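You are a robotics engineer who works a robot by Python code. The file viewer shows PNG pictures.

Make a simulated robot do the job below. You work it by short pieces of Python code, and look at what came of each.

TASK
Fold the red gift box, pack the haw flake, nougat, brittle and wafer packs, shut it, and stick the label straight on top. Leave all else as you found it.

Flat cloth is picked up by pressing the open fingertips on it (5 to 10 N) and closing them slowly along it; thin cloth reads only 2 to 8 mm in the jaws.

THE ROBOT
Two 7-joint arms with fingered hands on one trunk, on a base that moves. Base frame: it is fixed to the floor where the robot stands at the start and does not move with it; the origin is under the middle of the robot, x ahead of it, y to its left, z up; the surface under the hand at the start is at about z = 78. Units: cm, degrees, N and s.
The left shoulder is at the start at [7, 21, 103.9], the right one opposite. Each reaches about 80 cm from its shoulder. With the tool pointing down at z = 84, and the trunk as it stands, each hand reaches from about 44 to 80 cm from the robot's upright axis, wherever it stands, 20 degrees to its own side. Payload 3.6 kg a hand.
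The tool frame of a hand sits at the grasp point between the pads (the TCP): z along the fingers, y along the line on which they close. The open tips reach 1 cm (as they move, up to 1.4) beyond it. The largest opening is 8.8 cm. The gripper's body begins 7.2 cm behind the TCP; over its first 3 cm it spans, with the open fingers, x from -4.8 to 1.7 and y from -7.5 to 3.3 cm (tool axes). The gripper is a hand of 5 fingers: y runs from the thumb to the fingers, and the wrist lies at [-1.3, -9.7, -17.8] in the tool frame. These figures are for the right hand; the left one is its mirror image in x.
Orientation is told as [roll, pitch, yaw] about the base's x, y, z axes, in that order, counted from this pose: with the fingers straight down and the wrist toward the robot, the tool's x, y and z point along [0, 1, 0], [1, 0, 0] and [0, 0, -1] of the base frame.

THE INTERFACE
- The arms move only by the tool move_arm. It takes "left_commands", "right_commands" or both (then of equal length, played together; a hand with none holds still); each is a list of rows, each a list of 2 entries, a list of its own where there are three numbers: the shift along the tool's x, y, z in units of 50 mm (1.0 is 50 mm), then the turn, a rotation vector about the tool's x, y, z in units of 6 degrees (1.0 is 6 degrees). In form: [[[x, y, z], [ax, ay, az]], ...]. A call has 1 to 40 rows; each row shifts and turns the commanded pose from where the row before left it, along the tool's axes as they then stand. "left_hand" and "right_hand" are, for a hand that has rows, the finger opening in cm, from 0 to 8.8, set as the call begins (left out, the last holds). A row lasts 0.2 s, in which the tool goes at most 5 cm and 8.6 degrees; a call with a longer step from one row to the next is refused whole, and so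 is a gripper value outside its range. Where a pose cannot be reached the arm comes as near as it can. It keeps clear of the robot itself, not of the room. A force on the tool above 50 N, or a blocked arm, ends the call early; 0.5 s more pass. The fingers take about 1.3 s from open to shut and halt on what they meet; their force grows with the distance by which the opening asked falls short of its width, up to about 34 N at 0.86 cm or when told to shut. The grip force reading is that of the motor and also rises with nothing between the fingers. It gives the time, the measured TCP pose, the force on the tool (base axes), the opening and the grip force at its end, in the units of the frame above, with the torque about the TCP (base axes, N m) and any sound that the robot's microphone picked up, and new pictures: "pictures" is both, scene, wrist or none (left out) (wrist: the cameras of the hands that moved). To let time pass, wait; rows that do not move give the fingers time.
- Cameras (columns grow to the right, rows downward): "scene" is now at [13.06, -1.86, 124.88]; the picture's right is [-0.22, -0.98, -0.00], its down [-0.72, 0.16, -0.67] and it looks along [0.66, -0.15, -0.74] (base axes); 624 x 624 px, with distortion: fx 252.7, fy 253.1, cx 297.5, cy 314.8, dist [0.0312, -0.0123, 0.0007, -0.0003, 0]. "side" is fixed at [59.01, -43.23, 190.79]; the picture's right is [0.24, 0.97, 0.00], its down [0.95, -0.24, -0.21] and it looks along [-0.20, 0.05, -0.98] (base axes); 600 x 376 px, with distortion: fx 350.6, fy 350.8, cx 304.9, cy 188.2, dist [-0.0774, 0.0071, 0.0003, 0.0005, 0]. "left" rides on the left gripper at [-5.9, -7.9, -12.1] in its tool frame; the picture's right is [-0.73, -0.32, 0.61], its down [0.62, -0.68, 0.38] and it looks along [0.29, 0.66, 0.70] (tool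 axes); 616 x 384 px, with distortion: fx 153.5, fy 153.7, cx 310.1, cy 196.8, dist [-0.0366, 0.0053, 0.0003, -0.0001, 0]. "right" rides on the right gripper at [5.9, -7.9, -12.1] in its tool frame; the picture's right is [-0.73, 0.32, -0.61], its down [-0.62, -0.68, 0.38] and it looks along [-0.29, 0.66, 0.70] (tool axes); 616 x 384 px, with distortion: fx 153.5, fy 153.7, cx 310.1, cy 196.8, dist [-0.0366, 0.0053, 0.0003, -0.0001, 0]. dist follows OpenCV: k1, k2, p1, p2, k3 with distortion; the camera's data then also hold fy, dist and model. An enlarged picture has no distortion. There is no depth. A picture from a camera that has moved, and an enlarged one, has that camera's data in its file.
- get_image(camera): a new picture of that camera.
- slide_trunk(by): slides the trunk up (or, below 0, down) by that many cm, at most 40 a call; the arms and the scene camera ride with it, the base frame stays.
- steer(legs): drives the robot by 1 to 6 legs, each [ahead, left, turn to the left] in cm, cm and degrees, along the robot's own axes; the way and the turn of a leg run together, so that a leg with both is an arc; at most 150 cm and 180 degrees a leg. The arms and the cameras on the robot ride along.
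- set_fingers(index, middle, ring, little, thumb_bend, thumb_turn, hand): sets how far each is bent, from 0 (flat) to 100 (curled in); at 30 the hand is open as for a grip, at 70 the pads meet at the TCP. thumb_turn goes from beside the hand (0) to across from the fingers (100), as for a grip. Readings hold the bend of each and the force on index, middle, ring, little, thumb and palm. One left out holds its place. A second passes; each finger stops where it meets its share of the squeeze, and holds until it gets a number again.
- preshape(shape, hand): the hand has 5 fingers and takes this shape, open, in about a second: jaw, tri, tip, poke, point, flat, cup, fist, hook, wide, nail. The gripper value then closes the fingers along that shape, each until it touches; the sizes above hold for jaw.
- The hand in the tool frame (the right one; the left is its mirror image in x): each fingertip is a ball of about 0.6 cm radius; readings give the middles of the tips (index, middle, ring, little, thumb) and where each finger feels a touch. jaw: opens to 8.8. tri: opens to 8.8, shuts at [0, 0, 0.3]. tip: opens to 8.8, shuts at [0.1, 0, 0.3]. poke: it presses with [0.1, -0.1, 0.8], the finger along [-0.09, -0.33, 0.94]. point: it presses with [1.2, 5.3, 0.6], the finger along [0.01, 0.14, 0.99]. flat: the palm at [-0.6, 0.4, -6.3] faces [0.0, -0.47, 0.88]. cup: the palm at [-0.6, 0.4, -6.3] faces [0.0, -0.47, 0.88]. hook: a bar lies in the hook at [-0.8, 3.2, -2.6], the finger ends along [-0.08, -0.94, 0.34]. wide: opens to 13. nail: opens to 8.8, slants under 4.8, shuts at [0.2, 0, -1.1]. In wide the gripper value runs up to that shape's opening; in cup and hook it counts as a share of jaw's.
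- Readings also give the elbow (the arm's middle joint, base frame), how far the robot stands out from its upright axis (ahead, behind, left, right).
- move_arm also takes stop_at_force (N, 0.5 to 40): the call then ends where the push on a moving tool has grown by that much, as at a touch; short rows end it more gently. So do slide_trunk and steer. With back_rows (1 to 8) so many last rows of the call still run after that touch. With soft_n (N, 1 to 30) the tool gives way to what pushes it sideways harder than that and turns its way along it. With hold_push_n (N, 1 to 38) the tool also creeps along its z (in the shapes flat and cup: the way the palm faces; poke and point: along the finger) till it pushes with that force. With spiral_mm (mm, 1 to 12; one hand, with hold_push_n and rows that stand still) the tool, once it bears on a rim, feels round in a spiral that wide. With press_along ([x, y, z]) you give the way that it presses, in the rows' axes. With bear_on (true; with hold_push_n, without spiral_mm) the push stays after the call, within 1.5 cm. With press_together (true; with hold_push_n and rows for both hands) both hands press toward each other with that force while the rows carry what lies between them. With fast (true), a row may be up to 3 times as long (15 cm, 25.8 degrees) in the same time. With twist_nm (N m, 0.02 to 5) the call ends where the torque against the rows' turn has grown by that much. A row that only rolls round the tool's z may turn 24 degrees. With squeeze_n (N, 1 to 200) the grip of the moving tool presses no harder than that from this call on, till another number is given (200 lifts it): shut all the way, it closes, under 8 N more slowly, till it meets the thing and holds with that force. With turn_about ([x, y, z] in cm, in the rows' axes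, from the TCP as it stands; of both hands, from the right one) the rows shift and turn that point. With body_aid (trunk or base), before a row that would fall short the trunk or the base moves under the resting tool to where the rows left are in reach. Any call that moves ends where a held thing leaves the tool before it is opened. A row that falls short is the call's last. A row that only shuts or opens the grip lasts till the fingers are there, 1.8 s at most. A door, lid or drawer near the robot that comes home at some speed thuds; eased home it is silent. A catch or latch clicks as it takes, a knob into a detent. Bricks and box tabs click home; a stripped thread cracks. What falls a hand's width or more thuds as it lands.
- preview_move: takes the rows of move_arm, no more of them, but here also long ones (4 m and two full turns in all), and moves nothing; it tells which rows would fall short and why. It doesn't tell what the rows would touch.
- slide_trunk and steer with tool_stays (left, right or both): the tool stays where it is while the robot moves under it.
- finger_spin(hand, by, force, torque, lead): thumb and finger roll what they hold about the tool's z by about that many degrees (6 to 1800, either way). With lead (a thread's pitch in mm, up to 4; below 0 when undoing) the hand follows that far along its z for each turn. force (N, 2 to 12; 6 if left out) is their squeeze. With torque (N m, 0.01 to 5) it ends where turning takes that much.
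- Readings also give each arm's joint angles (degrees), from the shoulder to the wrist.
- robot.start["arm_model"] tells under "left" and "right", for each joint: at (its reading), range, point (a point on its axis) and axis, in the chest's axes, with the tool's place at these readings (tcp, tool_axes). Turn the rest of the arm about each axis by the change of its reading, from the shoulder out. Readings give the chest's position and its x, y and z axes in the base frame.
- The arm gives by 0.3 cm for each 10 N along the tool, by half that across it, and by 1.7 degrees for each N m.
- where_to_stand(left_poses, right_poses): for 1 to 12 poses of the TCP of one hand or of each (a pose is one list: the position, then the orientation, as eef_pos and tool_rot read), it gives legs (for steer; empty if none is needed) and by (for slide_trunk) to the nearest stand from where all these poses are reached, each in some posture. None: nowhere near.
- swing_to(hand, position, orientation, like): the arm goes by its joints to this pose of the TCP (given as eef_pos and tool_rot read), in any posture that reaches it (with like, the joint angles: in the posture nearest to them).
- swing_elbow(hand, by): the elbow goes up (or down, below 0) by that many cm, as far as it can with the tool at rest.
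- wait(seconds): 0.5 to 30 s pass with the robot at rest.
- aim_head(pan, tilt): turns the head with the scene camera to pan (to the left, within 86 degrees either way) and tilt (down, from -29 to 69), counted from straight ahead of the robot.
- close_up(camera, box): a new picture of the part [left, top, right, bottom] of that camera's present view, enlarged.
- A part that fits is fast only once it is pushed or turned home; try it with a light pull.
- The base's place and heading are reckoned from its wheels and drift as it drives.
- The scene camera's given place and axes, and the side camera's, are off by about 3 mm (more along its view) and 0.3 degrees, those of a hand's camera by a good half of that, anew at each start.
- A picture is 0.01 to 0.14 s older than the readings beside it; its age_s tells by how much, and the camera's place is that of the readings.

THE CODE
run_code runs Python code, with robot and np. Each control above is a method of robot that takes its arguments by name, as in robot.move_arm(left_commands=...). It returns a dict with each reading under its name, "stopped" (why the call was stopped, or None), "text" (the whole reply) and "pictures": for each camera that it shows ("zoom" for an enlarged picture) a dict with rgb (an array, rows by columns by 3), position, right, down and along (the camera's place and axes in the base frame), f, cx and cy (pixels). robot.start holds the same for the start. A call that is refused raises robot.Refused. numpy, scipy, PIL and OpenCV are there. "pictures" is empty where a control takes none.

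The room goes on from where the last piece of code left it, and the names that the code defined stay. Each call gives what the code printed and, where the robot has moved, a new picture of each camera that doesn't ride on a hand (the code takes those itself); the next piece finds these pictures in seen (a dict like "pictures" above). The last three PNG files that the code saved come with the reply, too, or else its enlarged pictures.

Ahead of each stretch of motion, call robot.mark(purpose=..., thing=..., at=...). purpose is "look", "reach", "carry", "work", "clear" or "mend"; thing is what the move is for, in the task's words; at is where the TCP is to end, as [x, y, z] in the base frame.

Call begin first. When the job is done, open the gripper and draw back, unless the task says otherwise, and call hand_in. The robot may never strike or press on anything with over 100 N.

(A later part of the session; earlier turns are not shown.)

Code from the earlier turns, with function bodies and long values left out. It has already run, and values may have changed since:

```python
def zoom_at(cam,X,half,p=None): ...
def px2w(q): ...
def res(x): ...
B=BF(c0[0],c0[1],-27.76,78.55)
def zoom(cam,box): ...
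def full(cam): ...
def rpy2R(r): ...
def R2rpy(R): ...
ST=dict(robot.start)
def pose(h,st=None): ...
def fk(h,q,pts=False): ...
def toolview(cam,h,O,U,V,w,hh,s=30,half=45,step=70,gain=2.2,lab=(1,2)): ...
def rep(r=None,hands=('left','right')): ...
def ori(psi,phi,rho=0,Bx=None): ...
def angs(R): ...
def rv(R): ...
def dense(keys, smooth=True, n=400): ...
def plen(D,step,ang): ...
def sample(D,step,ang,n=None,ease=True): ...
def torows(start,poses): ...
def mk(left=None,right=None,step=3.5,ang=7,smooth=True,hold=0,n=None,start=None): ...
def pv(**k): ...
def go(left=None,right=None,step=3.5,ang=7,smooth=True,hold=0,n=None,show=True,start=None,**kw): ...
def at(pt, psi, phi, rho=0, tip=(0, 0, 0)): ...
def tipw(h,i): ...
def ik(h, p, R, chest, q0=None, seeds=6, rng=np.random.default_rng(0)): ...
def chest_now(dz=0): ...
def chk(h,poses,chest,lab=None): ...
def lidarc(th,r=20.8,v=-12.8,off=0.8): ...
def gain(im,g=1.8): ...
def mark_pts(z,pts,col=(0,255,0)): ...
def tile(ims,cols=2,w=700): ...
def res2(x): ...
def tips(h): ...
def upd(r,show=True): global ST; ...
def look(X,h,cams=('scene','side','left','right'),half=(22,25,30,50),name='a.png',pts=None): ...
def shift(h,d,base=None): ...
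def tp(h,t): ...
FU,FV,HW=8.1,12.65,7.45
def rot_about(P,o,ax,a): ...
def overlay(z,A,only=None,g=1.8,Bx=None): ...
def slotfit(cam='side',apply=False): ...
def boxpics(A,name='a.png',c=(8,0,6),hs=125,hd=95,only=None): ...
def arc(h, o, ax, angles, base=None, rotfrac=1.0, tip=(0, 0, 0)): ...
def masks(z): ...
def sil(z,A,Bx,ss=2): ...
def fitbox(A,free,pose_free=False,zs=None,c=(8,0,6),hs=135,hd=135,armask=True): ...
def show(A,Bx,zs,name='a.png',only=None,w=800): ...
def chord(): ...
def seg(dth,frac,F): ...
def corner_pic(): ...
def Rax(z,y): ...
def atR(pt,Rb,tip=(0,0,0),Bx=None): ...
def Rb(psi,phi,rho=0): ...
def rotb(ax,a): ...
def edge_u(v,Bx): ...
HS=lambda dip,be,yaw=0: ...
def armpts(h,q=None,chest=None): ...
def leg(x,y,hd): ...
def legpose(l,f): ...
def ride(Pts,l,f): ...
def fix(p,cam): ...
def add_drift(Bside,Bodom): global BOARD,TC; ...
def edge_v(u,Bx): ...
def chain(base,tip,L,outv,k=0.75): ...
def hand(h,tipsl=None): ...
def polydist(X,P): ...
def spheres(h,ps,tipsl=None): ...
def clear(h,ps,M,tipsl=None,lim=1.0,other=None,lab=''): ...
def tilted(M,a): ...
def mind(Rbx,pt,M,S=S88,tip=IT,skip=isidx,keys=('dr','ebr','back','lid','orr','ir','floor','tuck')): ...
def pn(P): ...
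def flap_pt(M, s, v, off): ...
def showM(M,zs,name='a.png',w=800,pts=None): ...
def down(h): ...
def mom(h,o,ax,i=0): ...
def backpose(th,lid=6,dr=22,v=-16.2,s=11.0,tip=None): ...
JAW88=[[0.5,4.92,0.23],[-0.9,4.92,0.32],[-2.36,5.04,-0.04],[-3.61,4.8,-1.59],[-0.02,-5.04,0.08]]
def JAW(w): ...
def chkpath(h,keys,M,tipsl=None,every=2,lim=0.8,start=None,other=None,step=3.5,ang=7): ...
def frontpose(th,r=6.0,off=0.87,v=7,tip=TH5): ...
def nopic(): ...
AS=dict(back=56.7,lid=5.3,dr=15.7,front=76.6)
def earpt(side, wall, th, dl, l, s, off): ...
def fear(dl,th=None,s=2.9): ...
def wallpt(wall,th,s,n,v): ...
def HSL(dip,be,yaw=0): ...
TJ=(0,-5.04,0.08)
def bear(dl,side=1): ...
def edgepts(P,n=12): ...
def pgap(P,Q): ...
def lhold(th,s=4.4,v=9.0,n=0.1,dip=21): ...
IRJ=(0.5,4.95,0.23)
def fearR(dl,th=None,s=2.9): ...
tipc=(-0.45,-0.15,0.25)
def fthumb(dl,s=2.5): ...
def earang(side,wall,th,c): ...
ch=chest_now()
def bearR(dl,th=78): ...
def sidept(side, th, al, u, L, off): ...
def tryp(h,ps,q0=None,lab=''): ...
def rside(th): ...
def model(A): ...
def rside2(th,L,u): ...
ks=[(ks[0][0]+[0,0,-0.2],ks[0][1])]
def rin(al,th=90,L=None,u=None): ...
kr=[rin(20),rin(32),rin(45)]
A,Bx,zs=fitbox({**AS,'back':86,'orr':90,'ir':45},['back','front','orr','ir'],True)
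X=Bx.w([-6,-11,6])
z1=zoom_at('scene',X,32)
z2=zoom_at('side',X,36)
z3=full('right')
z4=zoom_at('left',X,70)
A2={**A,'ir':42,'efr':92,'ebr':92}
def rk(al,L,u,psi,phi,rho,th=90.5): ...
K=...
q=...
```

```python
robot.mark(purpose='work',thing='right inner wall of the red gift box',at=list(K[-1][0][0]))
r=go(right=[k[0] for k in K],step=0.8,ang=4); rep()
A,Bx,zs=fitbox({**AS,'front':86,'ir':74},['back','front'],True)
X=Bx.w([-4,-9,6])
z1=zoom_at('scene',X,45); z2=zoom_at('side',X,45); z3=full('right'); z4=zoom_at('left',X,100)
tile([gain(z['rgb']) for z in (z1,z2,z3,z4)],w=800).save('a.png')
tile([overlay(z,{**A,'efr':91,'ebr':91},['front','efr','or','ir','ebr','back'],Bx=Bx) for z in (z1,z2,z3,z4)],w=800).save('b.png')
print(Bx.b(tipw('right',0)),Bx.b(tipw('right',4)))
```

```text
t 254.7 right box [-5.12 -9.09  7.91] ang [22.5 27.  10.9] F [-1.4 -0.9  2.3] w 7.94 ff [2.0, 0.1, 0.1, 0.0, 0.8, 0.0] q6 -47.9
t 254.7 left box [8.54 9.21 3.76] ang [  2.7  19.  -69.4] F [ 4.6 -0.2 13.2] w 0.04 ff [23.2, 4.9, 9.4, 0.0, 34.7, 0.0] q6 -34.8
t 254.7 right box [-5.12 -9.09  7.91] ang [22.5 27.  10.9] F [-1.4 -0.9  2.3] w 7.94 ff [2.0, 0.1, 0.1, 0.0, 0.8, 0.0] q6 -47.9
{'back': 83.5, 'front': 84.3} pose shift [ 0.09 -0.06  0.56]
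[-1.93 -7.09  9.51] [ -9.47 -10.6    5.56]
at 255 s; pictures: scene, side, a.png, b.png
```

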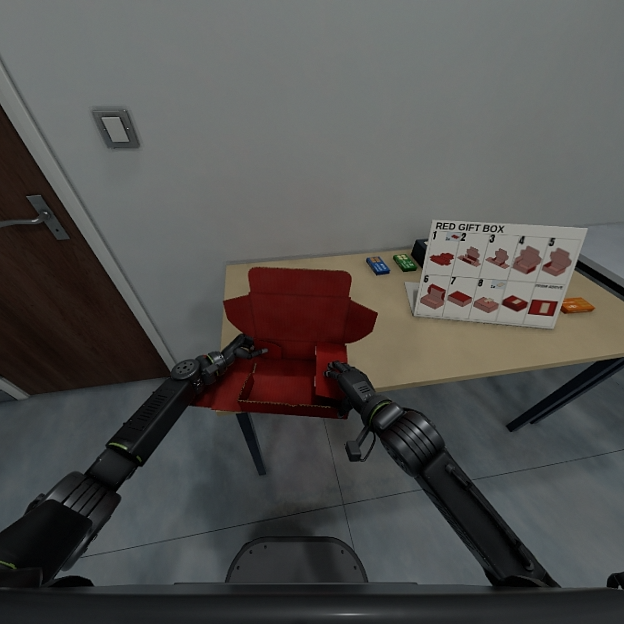

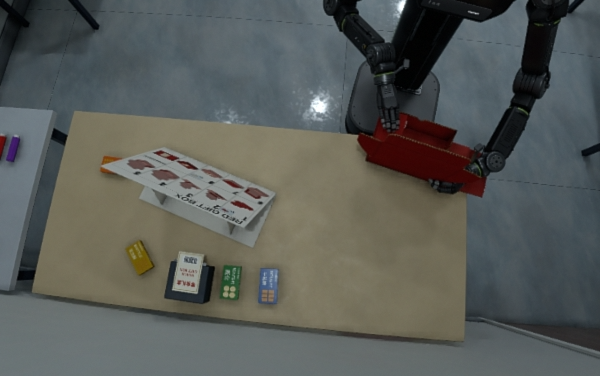

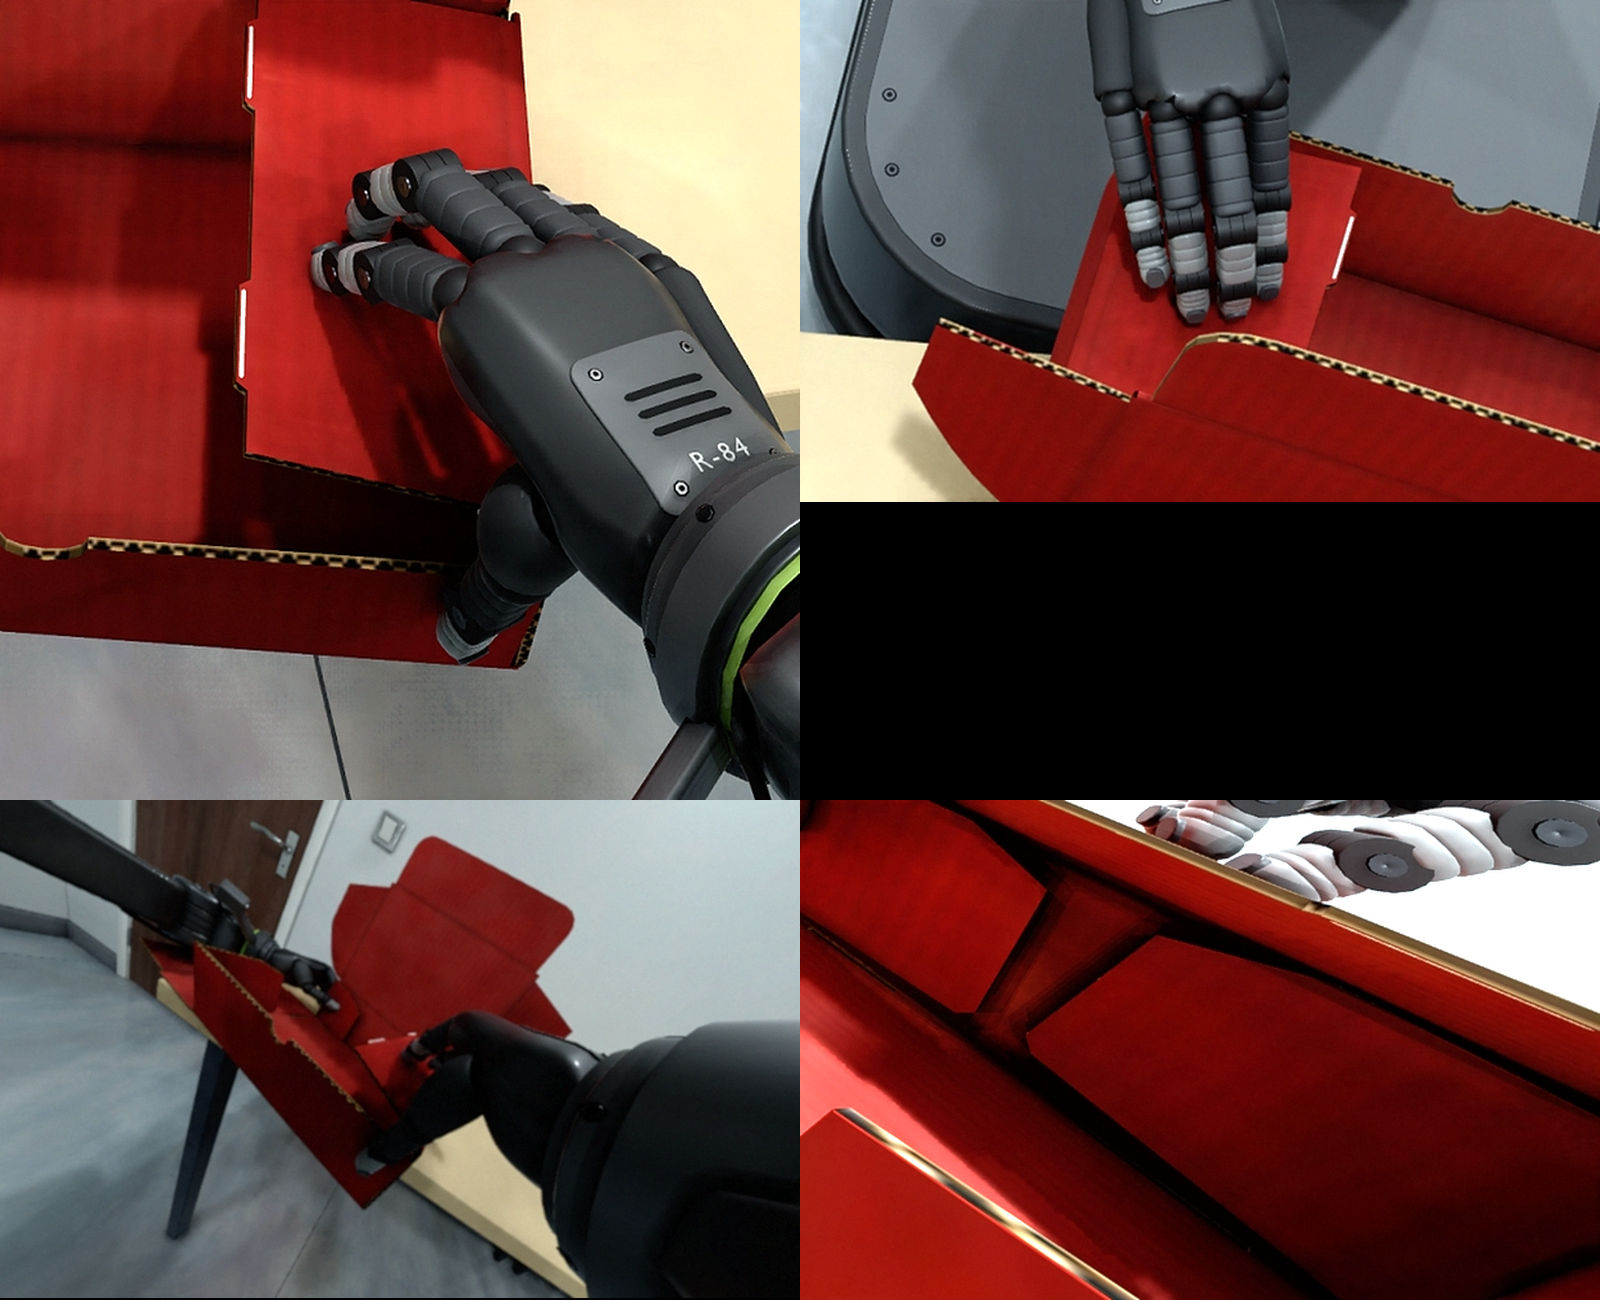

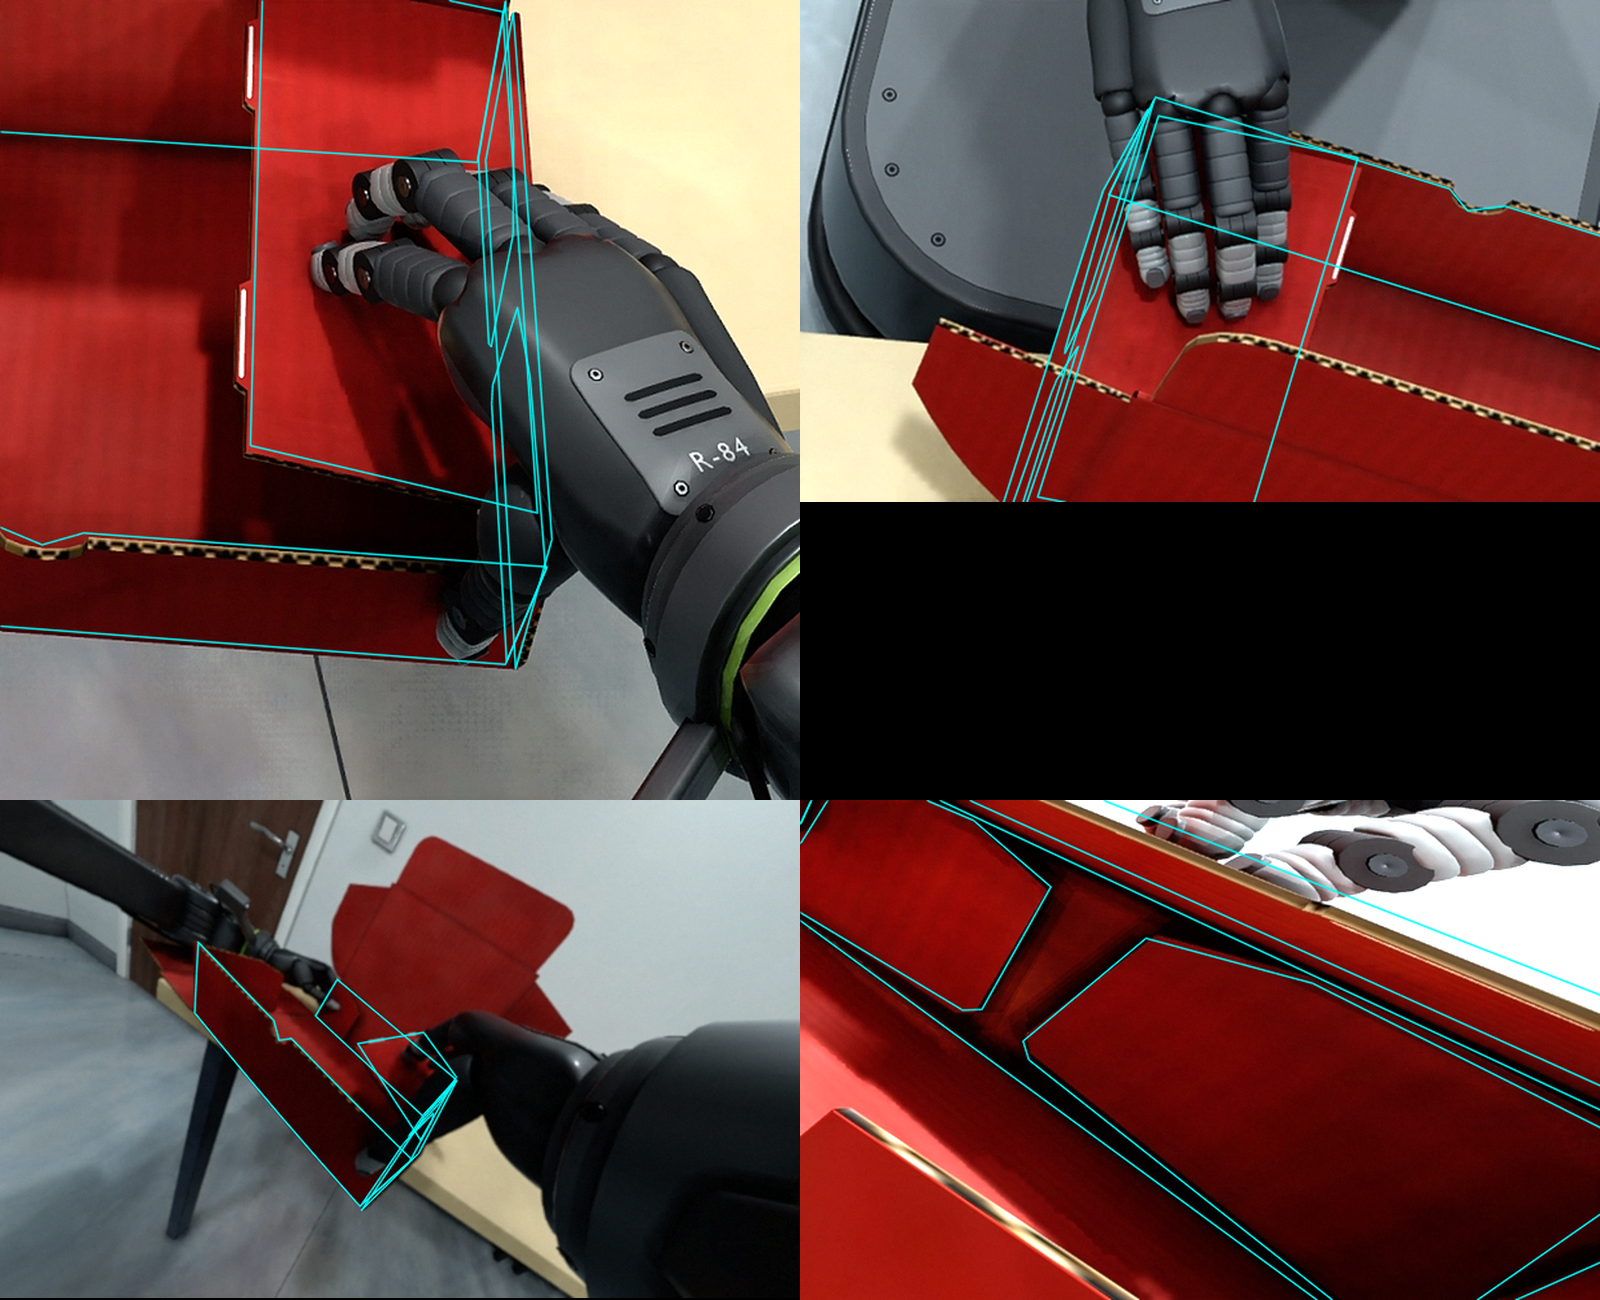

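```python
B.set(Bx.x,Bx.y,Bx.a); AS.update(back=83.5,front=85,orr=90,ir=78,efr=91,ebr=91)
K=[(rk(88,5.7,-1.0,22,22,3),88,86),(rk(97,5.7,-1.0,24,18,-2),97,87),(rk(100,5.7,-2.5,38,10,-3),100,85),(rk(102,5.7,-2.8,55,6,-3),102,85),(rk(105,5.7,-1.9,75,8,-2),105,85),(rk(108,5.6,-0.9,90,12,0),108,85)]
q=ST['right_joint angles']
for ps,al,fr in K:
    q,e,m=ik('right',*ps,ch,q)
    clear('right',ps,model({**AS,'orr':90,'ir':al,'front':fr}),JAW88,lab='%d thumb %s e%.2f m%.0f'%(al,B.b(ps[0]+ps[1]@np.array(TJ)).round(1),e,m),lim=1.2)
def pinchpose(side,al,L,u,phi=8,th=90,rho=0):
    i=sidept(side,th,al,u,L,0.8); d=(13.5-abs(i[1]))/np.cos(np.radians(phi)); w=d-1.25
    T=JAW(w)[0].copy(); T[0]*=-side
    return at(i,-90*side,phi,rho,T),w
for al,L,phi in ((108,5.6,12),(122,5.5,8),(135,5.4,5),(155,5.0,2),(180,4.6,0)):
    ps,w=pinchpose(-1,al,L,-0.9,phi); q,e,m=ik('right',*ps,ch,q)
    clear('right',ps,model({**AS,'orr':90,'ir':al,'front':88,'back':87}),JAW(w),lab='%d w%.1f %s e%.2f m%.0f'%(al,w,B.b(ps[0]).round(1),e,m),lim=1.5)
```

```text
88 thumb [ -9.4 -10.4   5.2] e0.00 m9 middle3-ir -0.3, index3-ir -0.2, ring3-ir 0.1, thumb2-front 0.1, thumb3-front 0.1, middle2-ir 0.8, index2-ir 0.9, thumb2-ir 0.9, thumb2-efr 1.1
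97 thumb [ -9.5 -10.7   5. ] e0.00 m10 middle3-ir -0.4, index3-ir -0.2, ring3-ir -0.1, thumb2-front 0.2, thumb3-front 0.3, middle2-ir 0.7, thumb2-ir 0.9, index2-ir 0.9, ring2-ir 0.9
100 thumb [-10.  -12.8   6. ] e0.00 m10 middle3-ir -0.4, index3-ir -0.2, ring3-ir -0.1, thumb2-front 0.4, thumb3-front 0.4, thumb3-efr 0.4, thumb2-efr 0.5, middle2-ir 0.7, thumb2-or 0.8
102 thumb [ -8.1 -14.8   6.5] e0.00 m16 middle3-ir -0.3, index3-ir -0.2, ring3-ir -0.1, middle2-ir 0.8, index2-ir 0.9, ring2-ir 1.0, thumb2-or 1.1, thumb3-or 1.1
105 thumb [ -4.  -16.1   5.9] e0.00 m29 middle3-ir -0.3, index3-ir -0.2, ring3-ir 0.0, middle2-ir 0.8, index2-ir 0.9, ring2-ir 1.0
108 thumb [ -0.4 -16.3   4.9] e0.00 m32 middle3-ir -0.2, index3-ir -0.2, ring3-ir 0.1, middle2-ir 0.8, index2-ir 0.8, ring2-ir 1.1
108 w5.9 [ -0.4 -10.1   6.6] e0.00 m32 middle3-ir -0.2, index3-ir -0.1, thumb3-or -0.0, ring3-ir 0.2, thumb2-or 0.4, thumb3-efr 0.4, thumb3-ebr 0.8, thumb2-ir 0.9, middle2-ir 0.9
122 w5.3 [ -0.4 -10.2   5.6] e0.00 m33 middle3-ir -0.1, index3-ir -0.1, thumb3-or -0.0, ring3-ir 0.2, thumb2-or 0.3, thumb3-efr 0.4, thumb3-ebr 0.8, thumb2-efr 0.8, thumb2-ir 0.8
135 w4.6 [ -0.4 -10.6   4.8] e0.00 m33 middle3-ir -0.1, index3-ir -0.1, thumb3-or -0.0, ring3-ir 0.1, thumb2-or 0.2, thumb3-efr 0.4, thumb1-or 0.4, wrist-dr 0.7, thumb1-ir 0.7
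155 w3.1 [ -0.4 -11.3   3.9] e0.00 m32 middle3-ir -0.1, index3-ir -0.1, thumb3-or 0.0, ring3-ir 0.1, thumb1-or 0.2, thumb3-efr 0.4, thumb2-or 0.4, wrist-dr 0.5, little3-ir 0.6
180 w1.1 [ -0.4 -12.3   3.3] e0.00 m32 middle3-ir -0.0, index3-ir -0.0, ring3-ir -0.0, thumb3-or 0.0, little3-ir 0.1, index3-efr 0.2, middle3-ebr 0.2, ring3-ebr 0.3, little2-ir 0.3
at 255 s; pictures: none, as the robot has not moved
```

```python
K1=[rk(88,5.7,-0.85,22,22,3),rk(96,5.7,-0.8,24,18,-2),rk(99,5.7,-2.5,38,10,-3),rk(101,5.7,-2.9,55,6,-3),rk(103,5.8,-2.4,72,7,-2)]
p6,w6=pinchpose(-1,110,5.6,-1.4,12,rho=-2)
robot.mark(purpose='work',thing='right inner wall of the red gift box',at=list(p6[0]))
r=go(right=K1,step=0.8,ang=6)
r=go(right=[p6],step=0.8,ang=6,right_hand=round(w6+0.3,1)); rep()
X=B.w([-1,-9,5])
def views(X,A,only,Bx=None,hs=(45,45,None,100)):
    zs=[zoom_at(c,X,hf) if hf else full(c) for c,hf in zip(('scene','side','right','left'),hs)]
    tile([gain(z['rgb']) for z in zs],w=800).save('a.png')
    tile([overlay(z,A,only,Bx=Bx or B) for z in zs],w=800).save('b.png'); return zs
zs=views(X,{**AS,'ir':110},['front','efr','or','ir','ebr','back'])
print([B.b(tipw('right',i)).round(1) for i in range(5)])
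```

```text
t 258.4 right box [ -3.45 -10.97   6.94] ang [72.1  7.2 -1.8] F [-2.4 -0.6  1.7] w 7.92 ff [2.1, 0.0, 0.0, 0.1, 0.1, 0.0] q6 -64.0
t 260.2 right box [ -0.89 -10.21   6.6 ] ang [89.9 12.  -1.9] F [-2.6 -3.6  1.9] w 5.1 ff [0.6, 1.1, 0.1, 0.1, 3.0, 0.1] q6 -68.4
t 260.2 left box [8.55 9.31 3.73] ang [  2.1  19.1 -69.6] F [ 3.2  3.8 12.6] w 0.04 ff [22.9, 6.2, 8.2, 0.0, 35.8, 0.1] q6 -34.9
t 260.2 right box [ -0.89 -10.21   6.6 ] ang [89.9 12.  -1.9] F [-2.6 -3.6  1.9] w 5.1 ff [0.6, 1.1, 0.1, 0.1, 3.0, 0.1] q6 -68.4
[array([-1.3, -7.2,  6.7]), array([-0. , -7.1,  7. ]), array([ 1.4, -7.5,  7.3]), array([ 2.7, -7.6,  8.3]), array([ -1.2, -13.4,   5.7])]
at 260 s; pictures: scene, side, a.png, b.png
```

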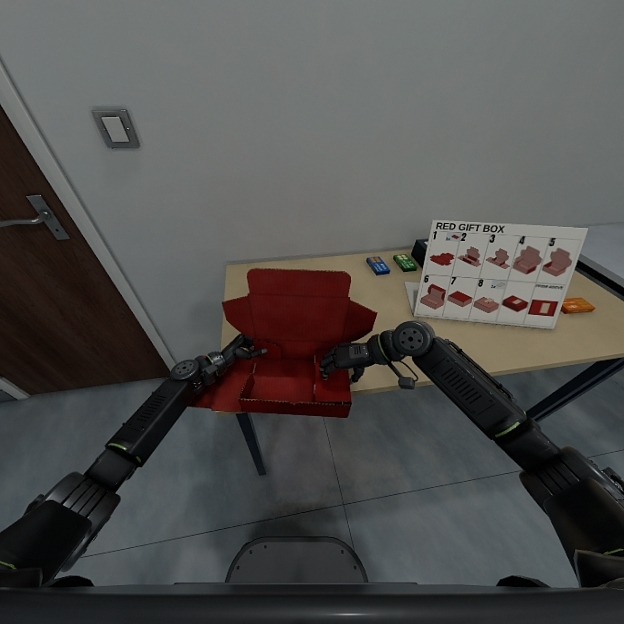

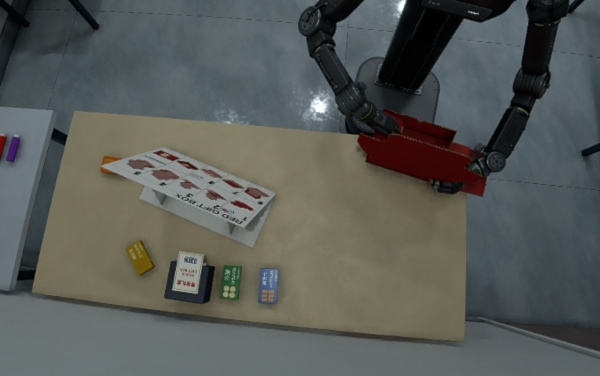

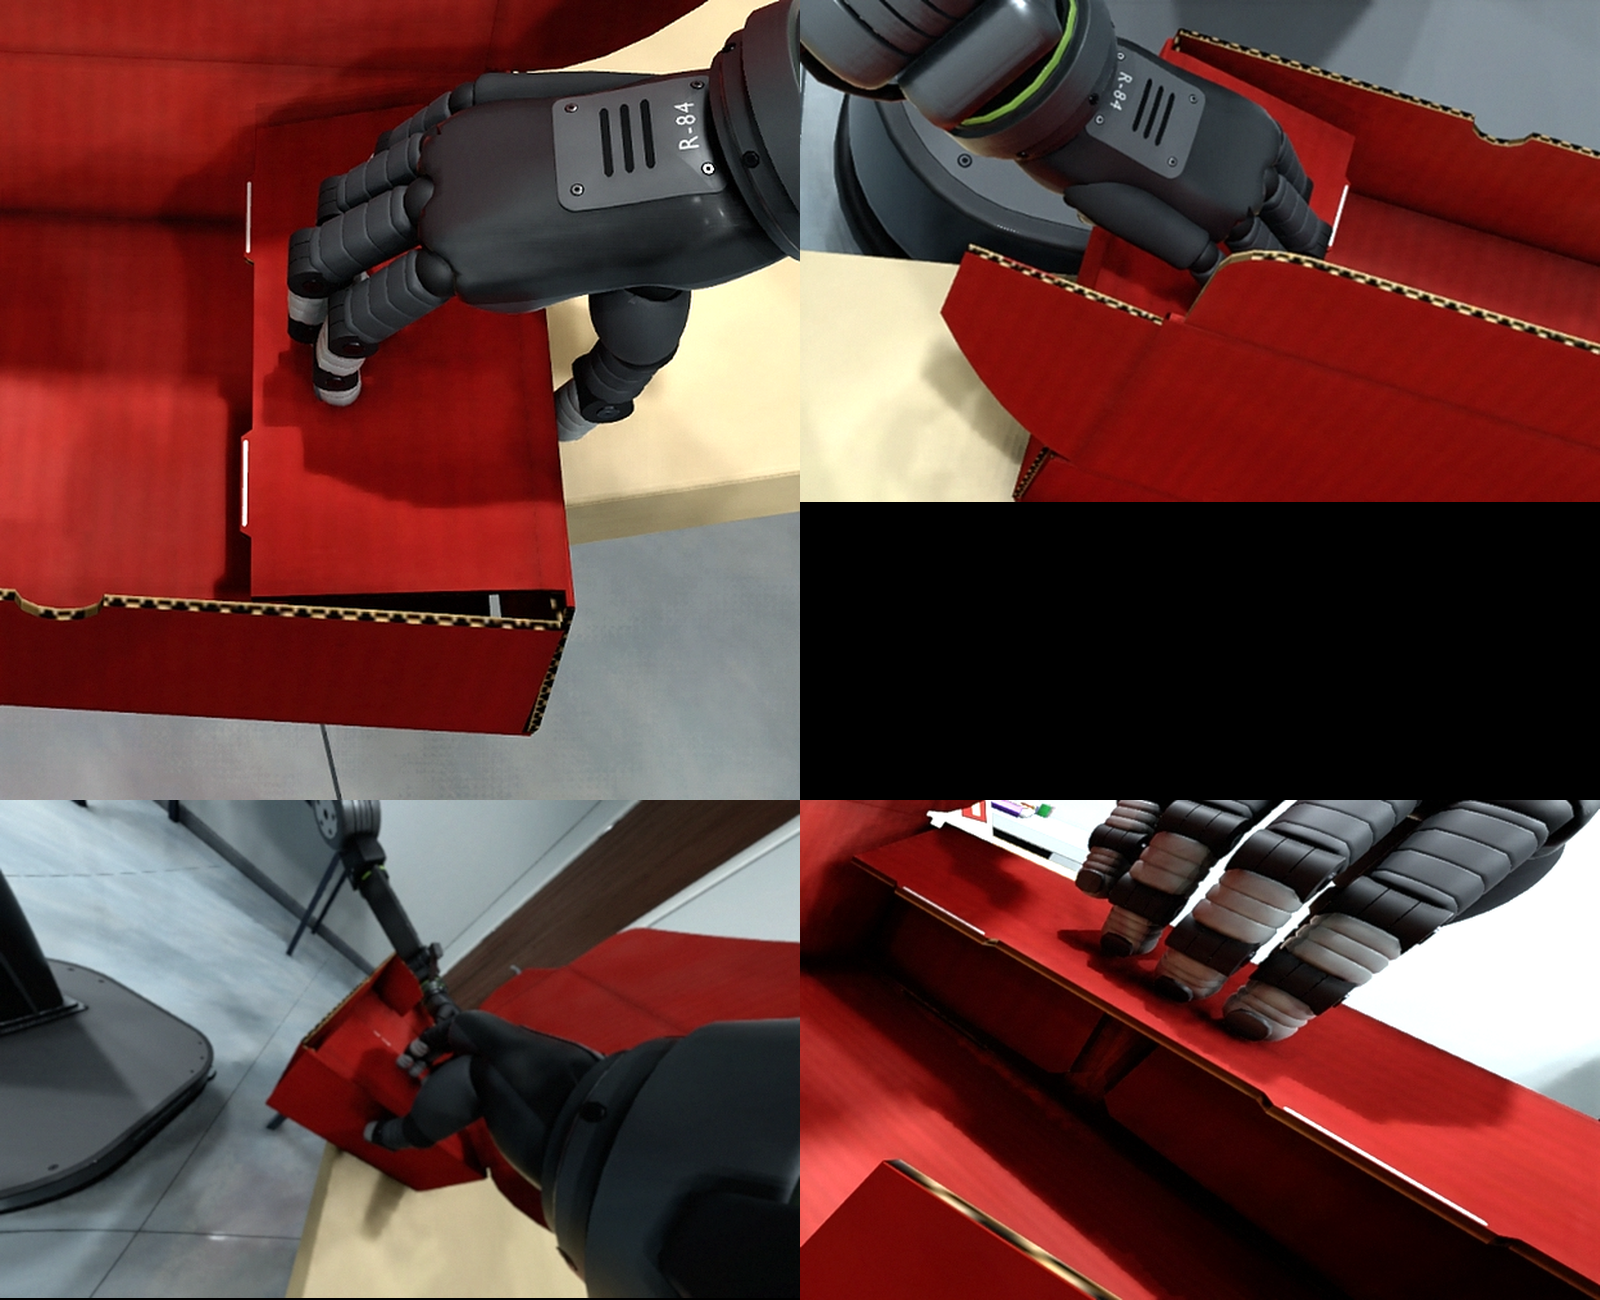

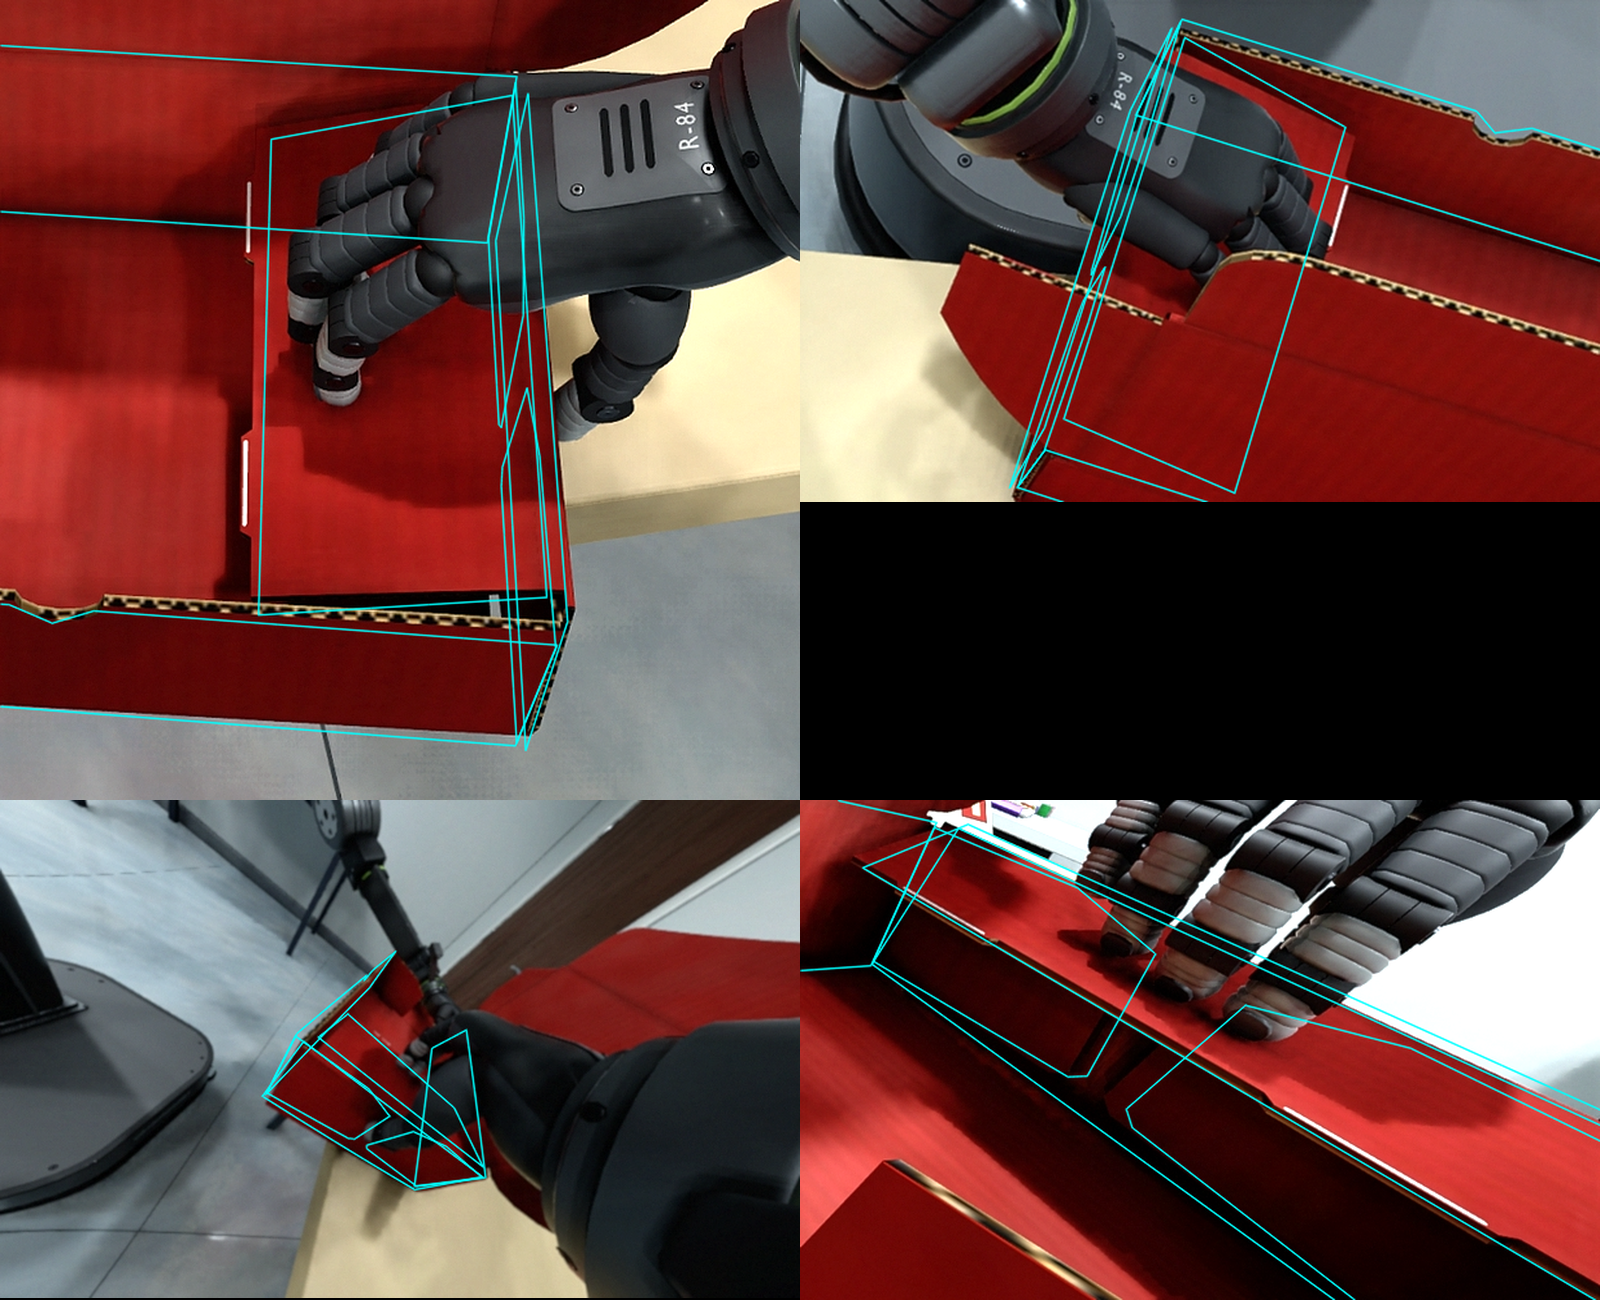

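```python
AS.update(ir=108,front=86)
A,Bx,zs=fitbox(AS,['back','front'],True); B.set(Bx.x,Bx.y,Bx.a)
pa,wa=pinchpose(-1,124,5.5,-1.4,8,rho=-2); pb,wb=pinchpose(-1,138,5.4,-1.4,5,rho=-2); pc,wc=pinchpose(-1,157,5.0,-1.4,2,rho=-2)
print(wa,wb,wc,B.b(pb[0]),B.b(pc[0]))
robot.mark(purpose='work',thing='right inner wall of the red gift box',at=list(pc[0]))
r=go(right=[pa,pb],step=0.6,right_hand=round(wb+0.7,1))
print(r['text'].split('\n')[0], [l for l in r['text'].split('\n') if 'sound' in l or 'heard' in l or 'click' in l])
r=go(right=[pc],step=0.6,right_hand=round(wc+0.1,1)); rep()
print([l for l in r['text'].split('\n') if 'sound' in l or 'heard' in l or 'click' in l])
zs=views(B.w([-1,-10,4]),{**AS,'ir':157,'back':86,'front':87},['front','or','ir','back'])
print([B.b(tipw('right',i)).round(1) for i in range(5)])
```

```text
{'back': 84.6, 'front': 87.1} pose shift [0.2  0.01 0.8 ]
5.244177799108574 4.436286448616733 2.929556656198975 [ -0.92 -10.65   4.54] [ -0.92 -11.38   3.78]
t 261.9 right box [ -0.77 -10.45   4.56] ang [90.2  5.4 -2.2] F [-0.5  0.2  2.7] w 4.99 ff [1.4, 0.1, 0.8, 0.0, 0.0, 0.0] q6 -68.2
time: 261.9 []
t 263.4 right box [ -0.88 -11.55   3.57] ang [89.8  1.3 -2.1] F [1.8 0.9 0.9] w 3.48 ff [1.8, 0.6, 0.4, 0.0, 1.8, 0.0] q6 -69.7
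t 263.4 left box [8.47 9.18 3.72] ang [  1.3  19.1 -69.6] F [ 2.3  2.4 12.7] w 0.02 ff [21.7, 6.8, 7.8, 0.0, 35.5, 0.0] q6 -34.8
t 263.4 right box [ -0.88 -11.55   3.57] ang [89.8  1.3 -2.1] F [1.8 0.9 0.9] w 3.48 ff [1.8, 0.6, 0.4, 0.0, 1.8, 0.0] q6 -69.7
[]
[array([-1.4, -9.3,  3.2]), array([ 0. , -9.1,  3.4]), array([ 1.5, -9.4,  3.6]), array([ 2.8, -9.7,  4.7]), array([ -0.9, -13.6,   3.4])]
at 264 s; pictures: scene, side, a.png, b.png
```

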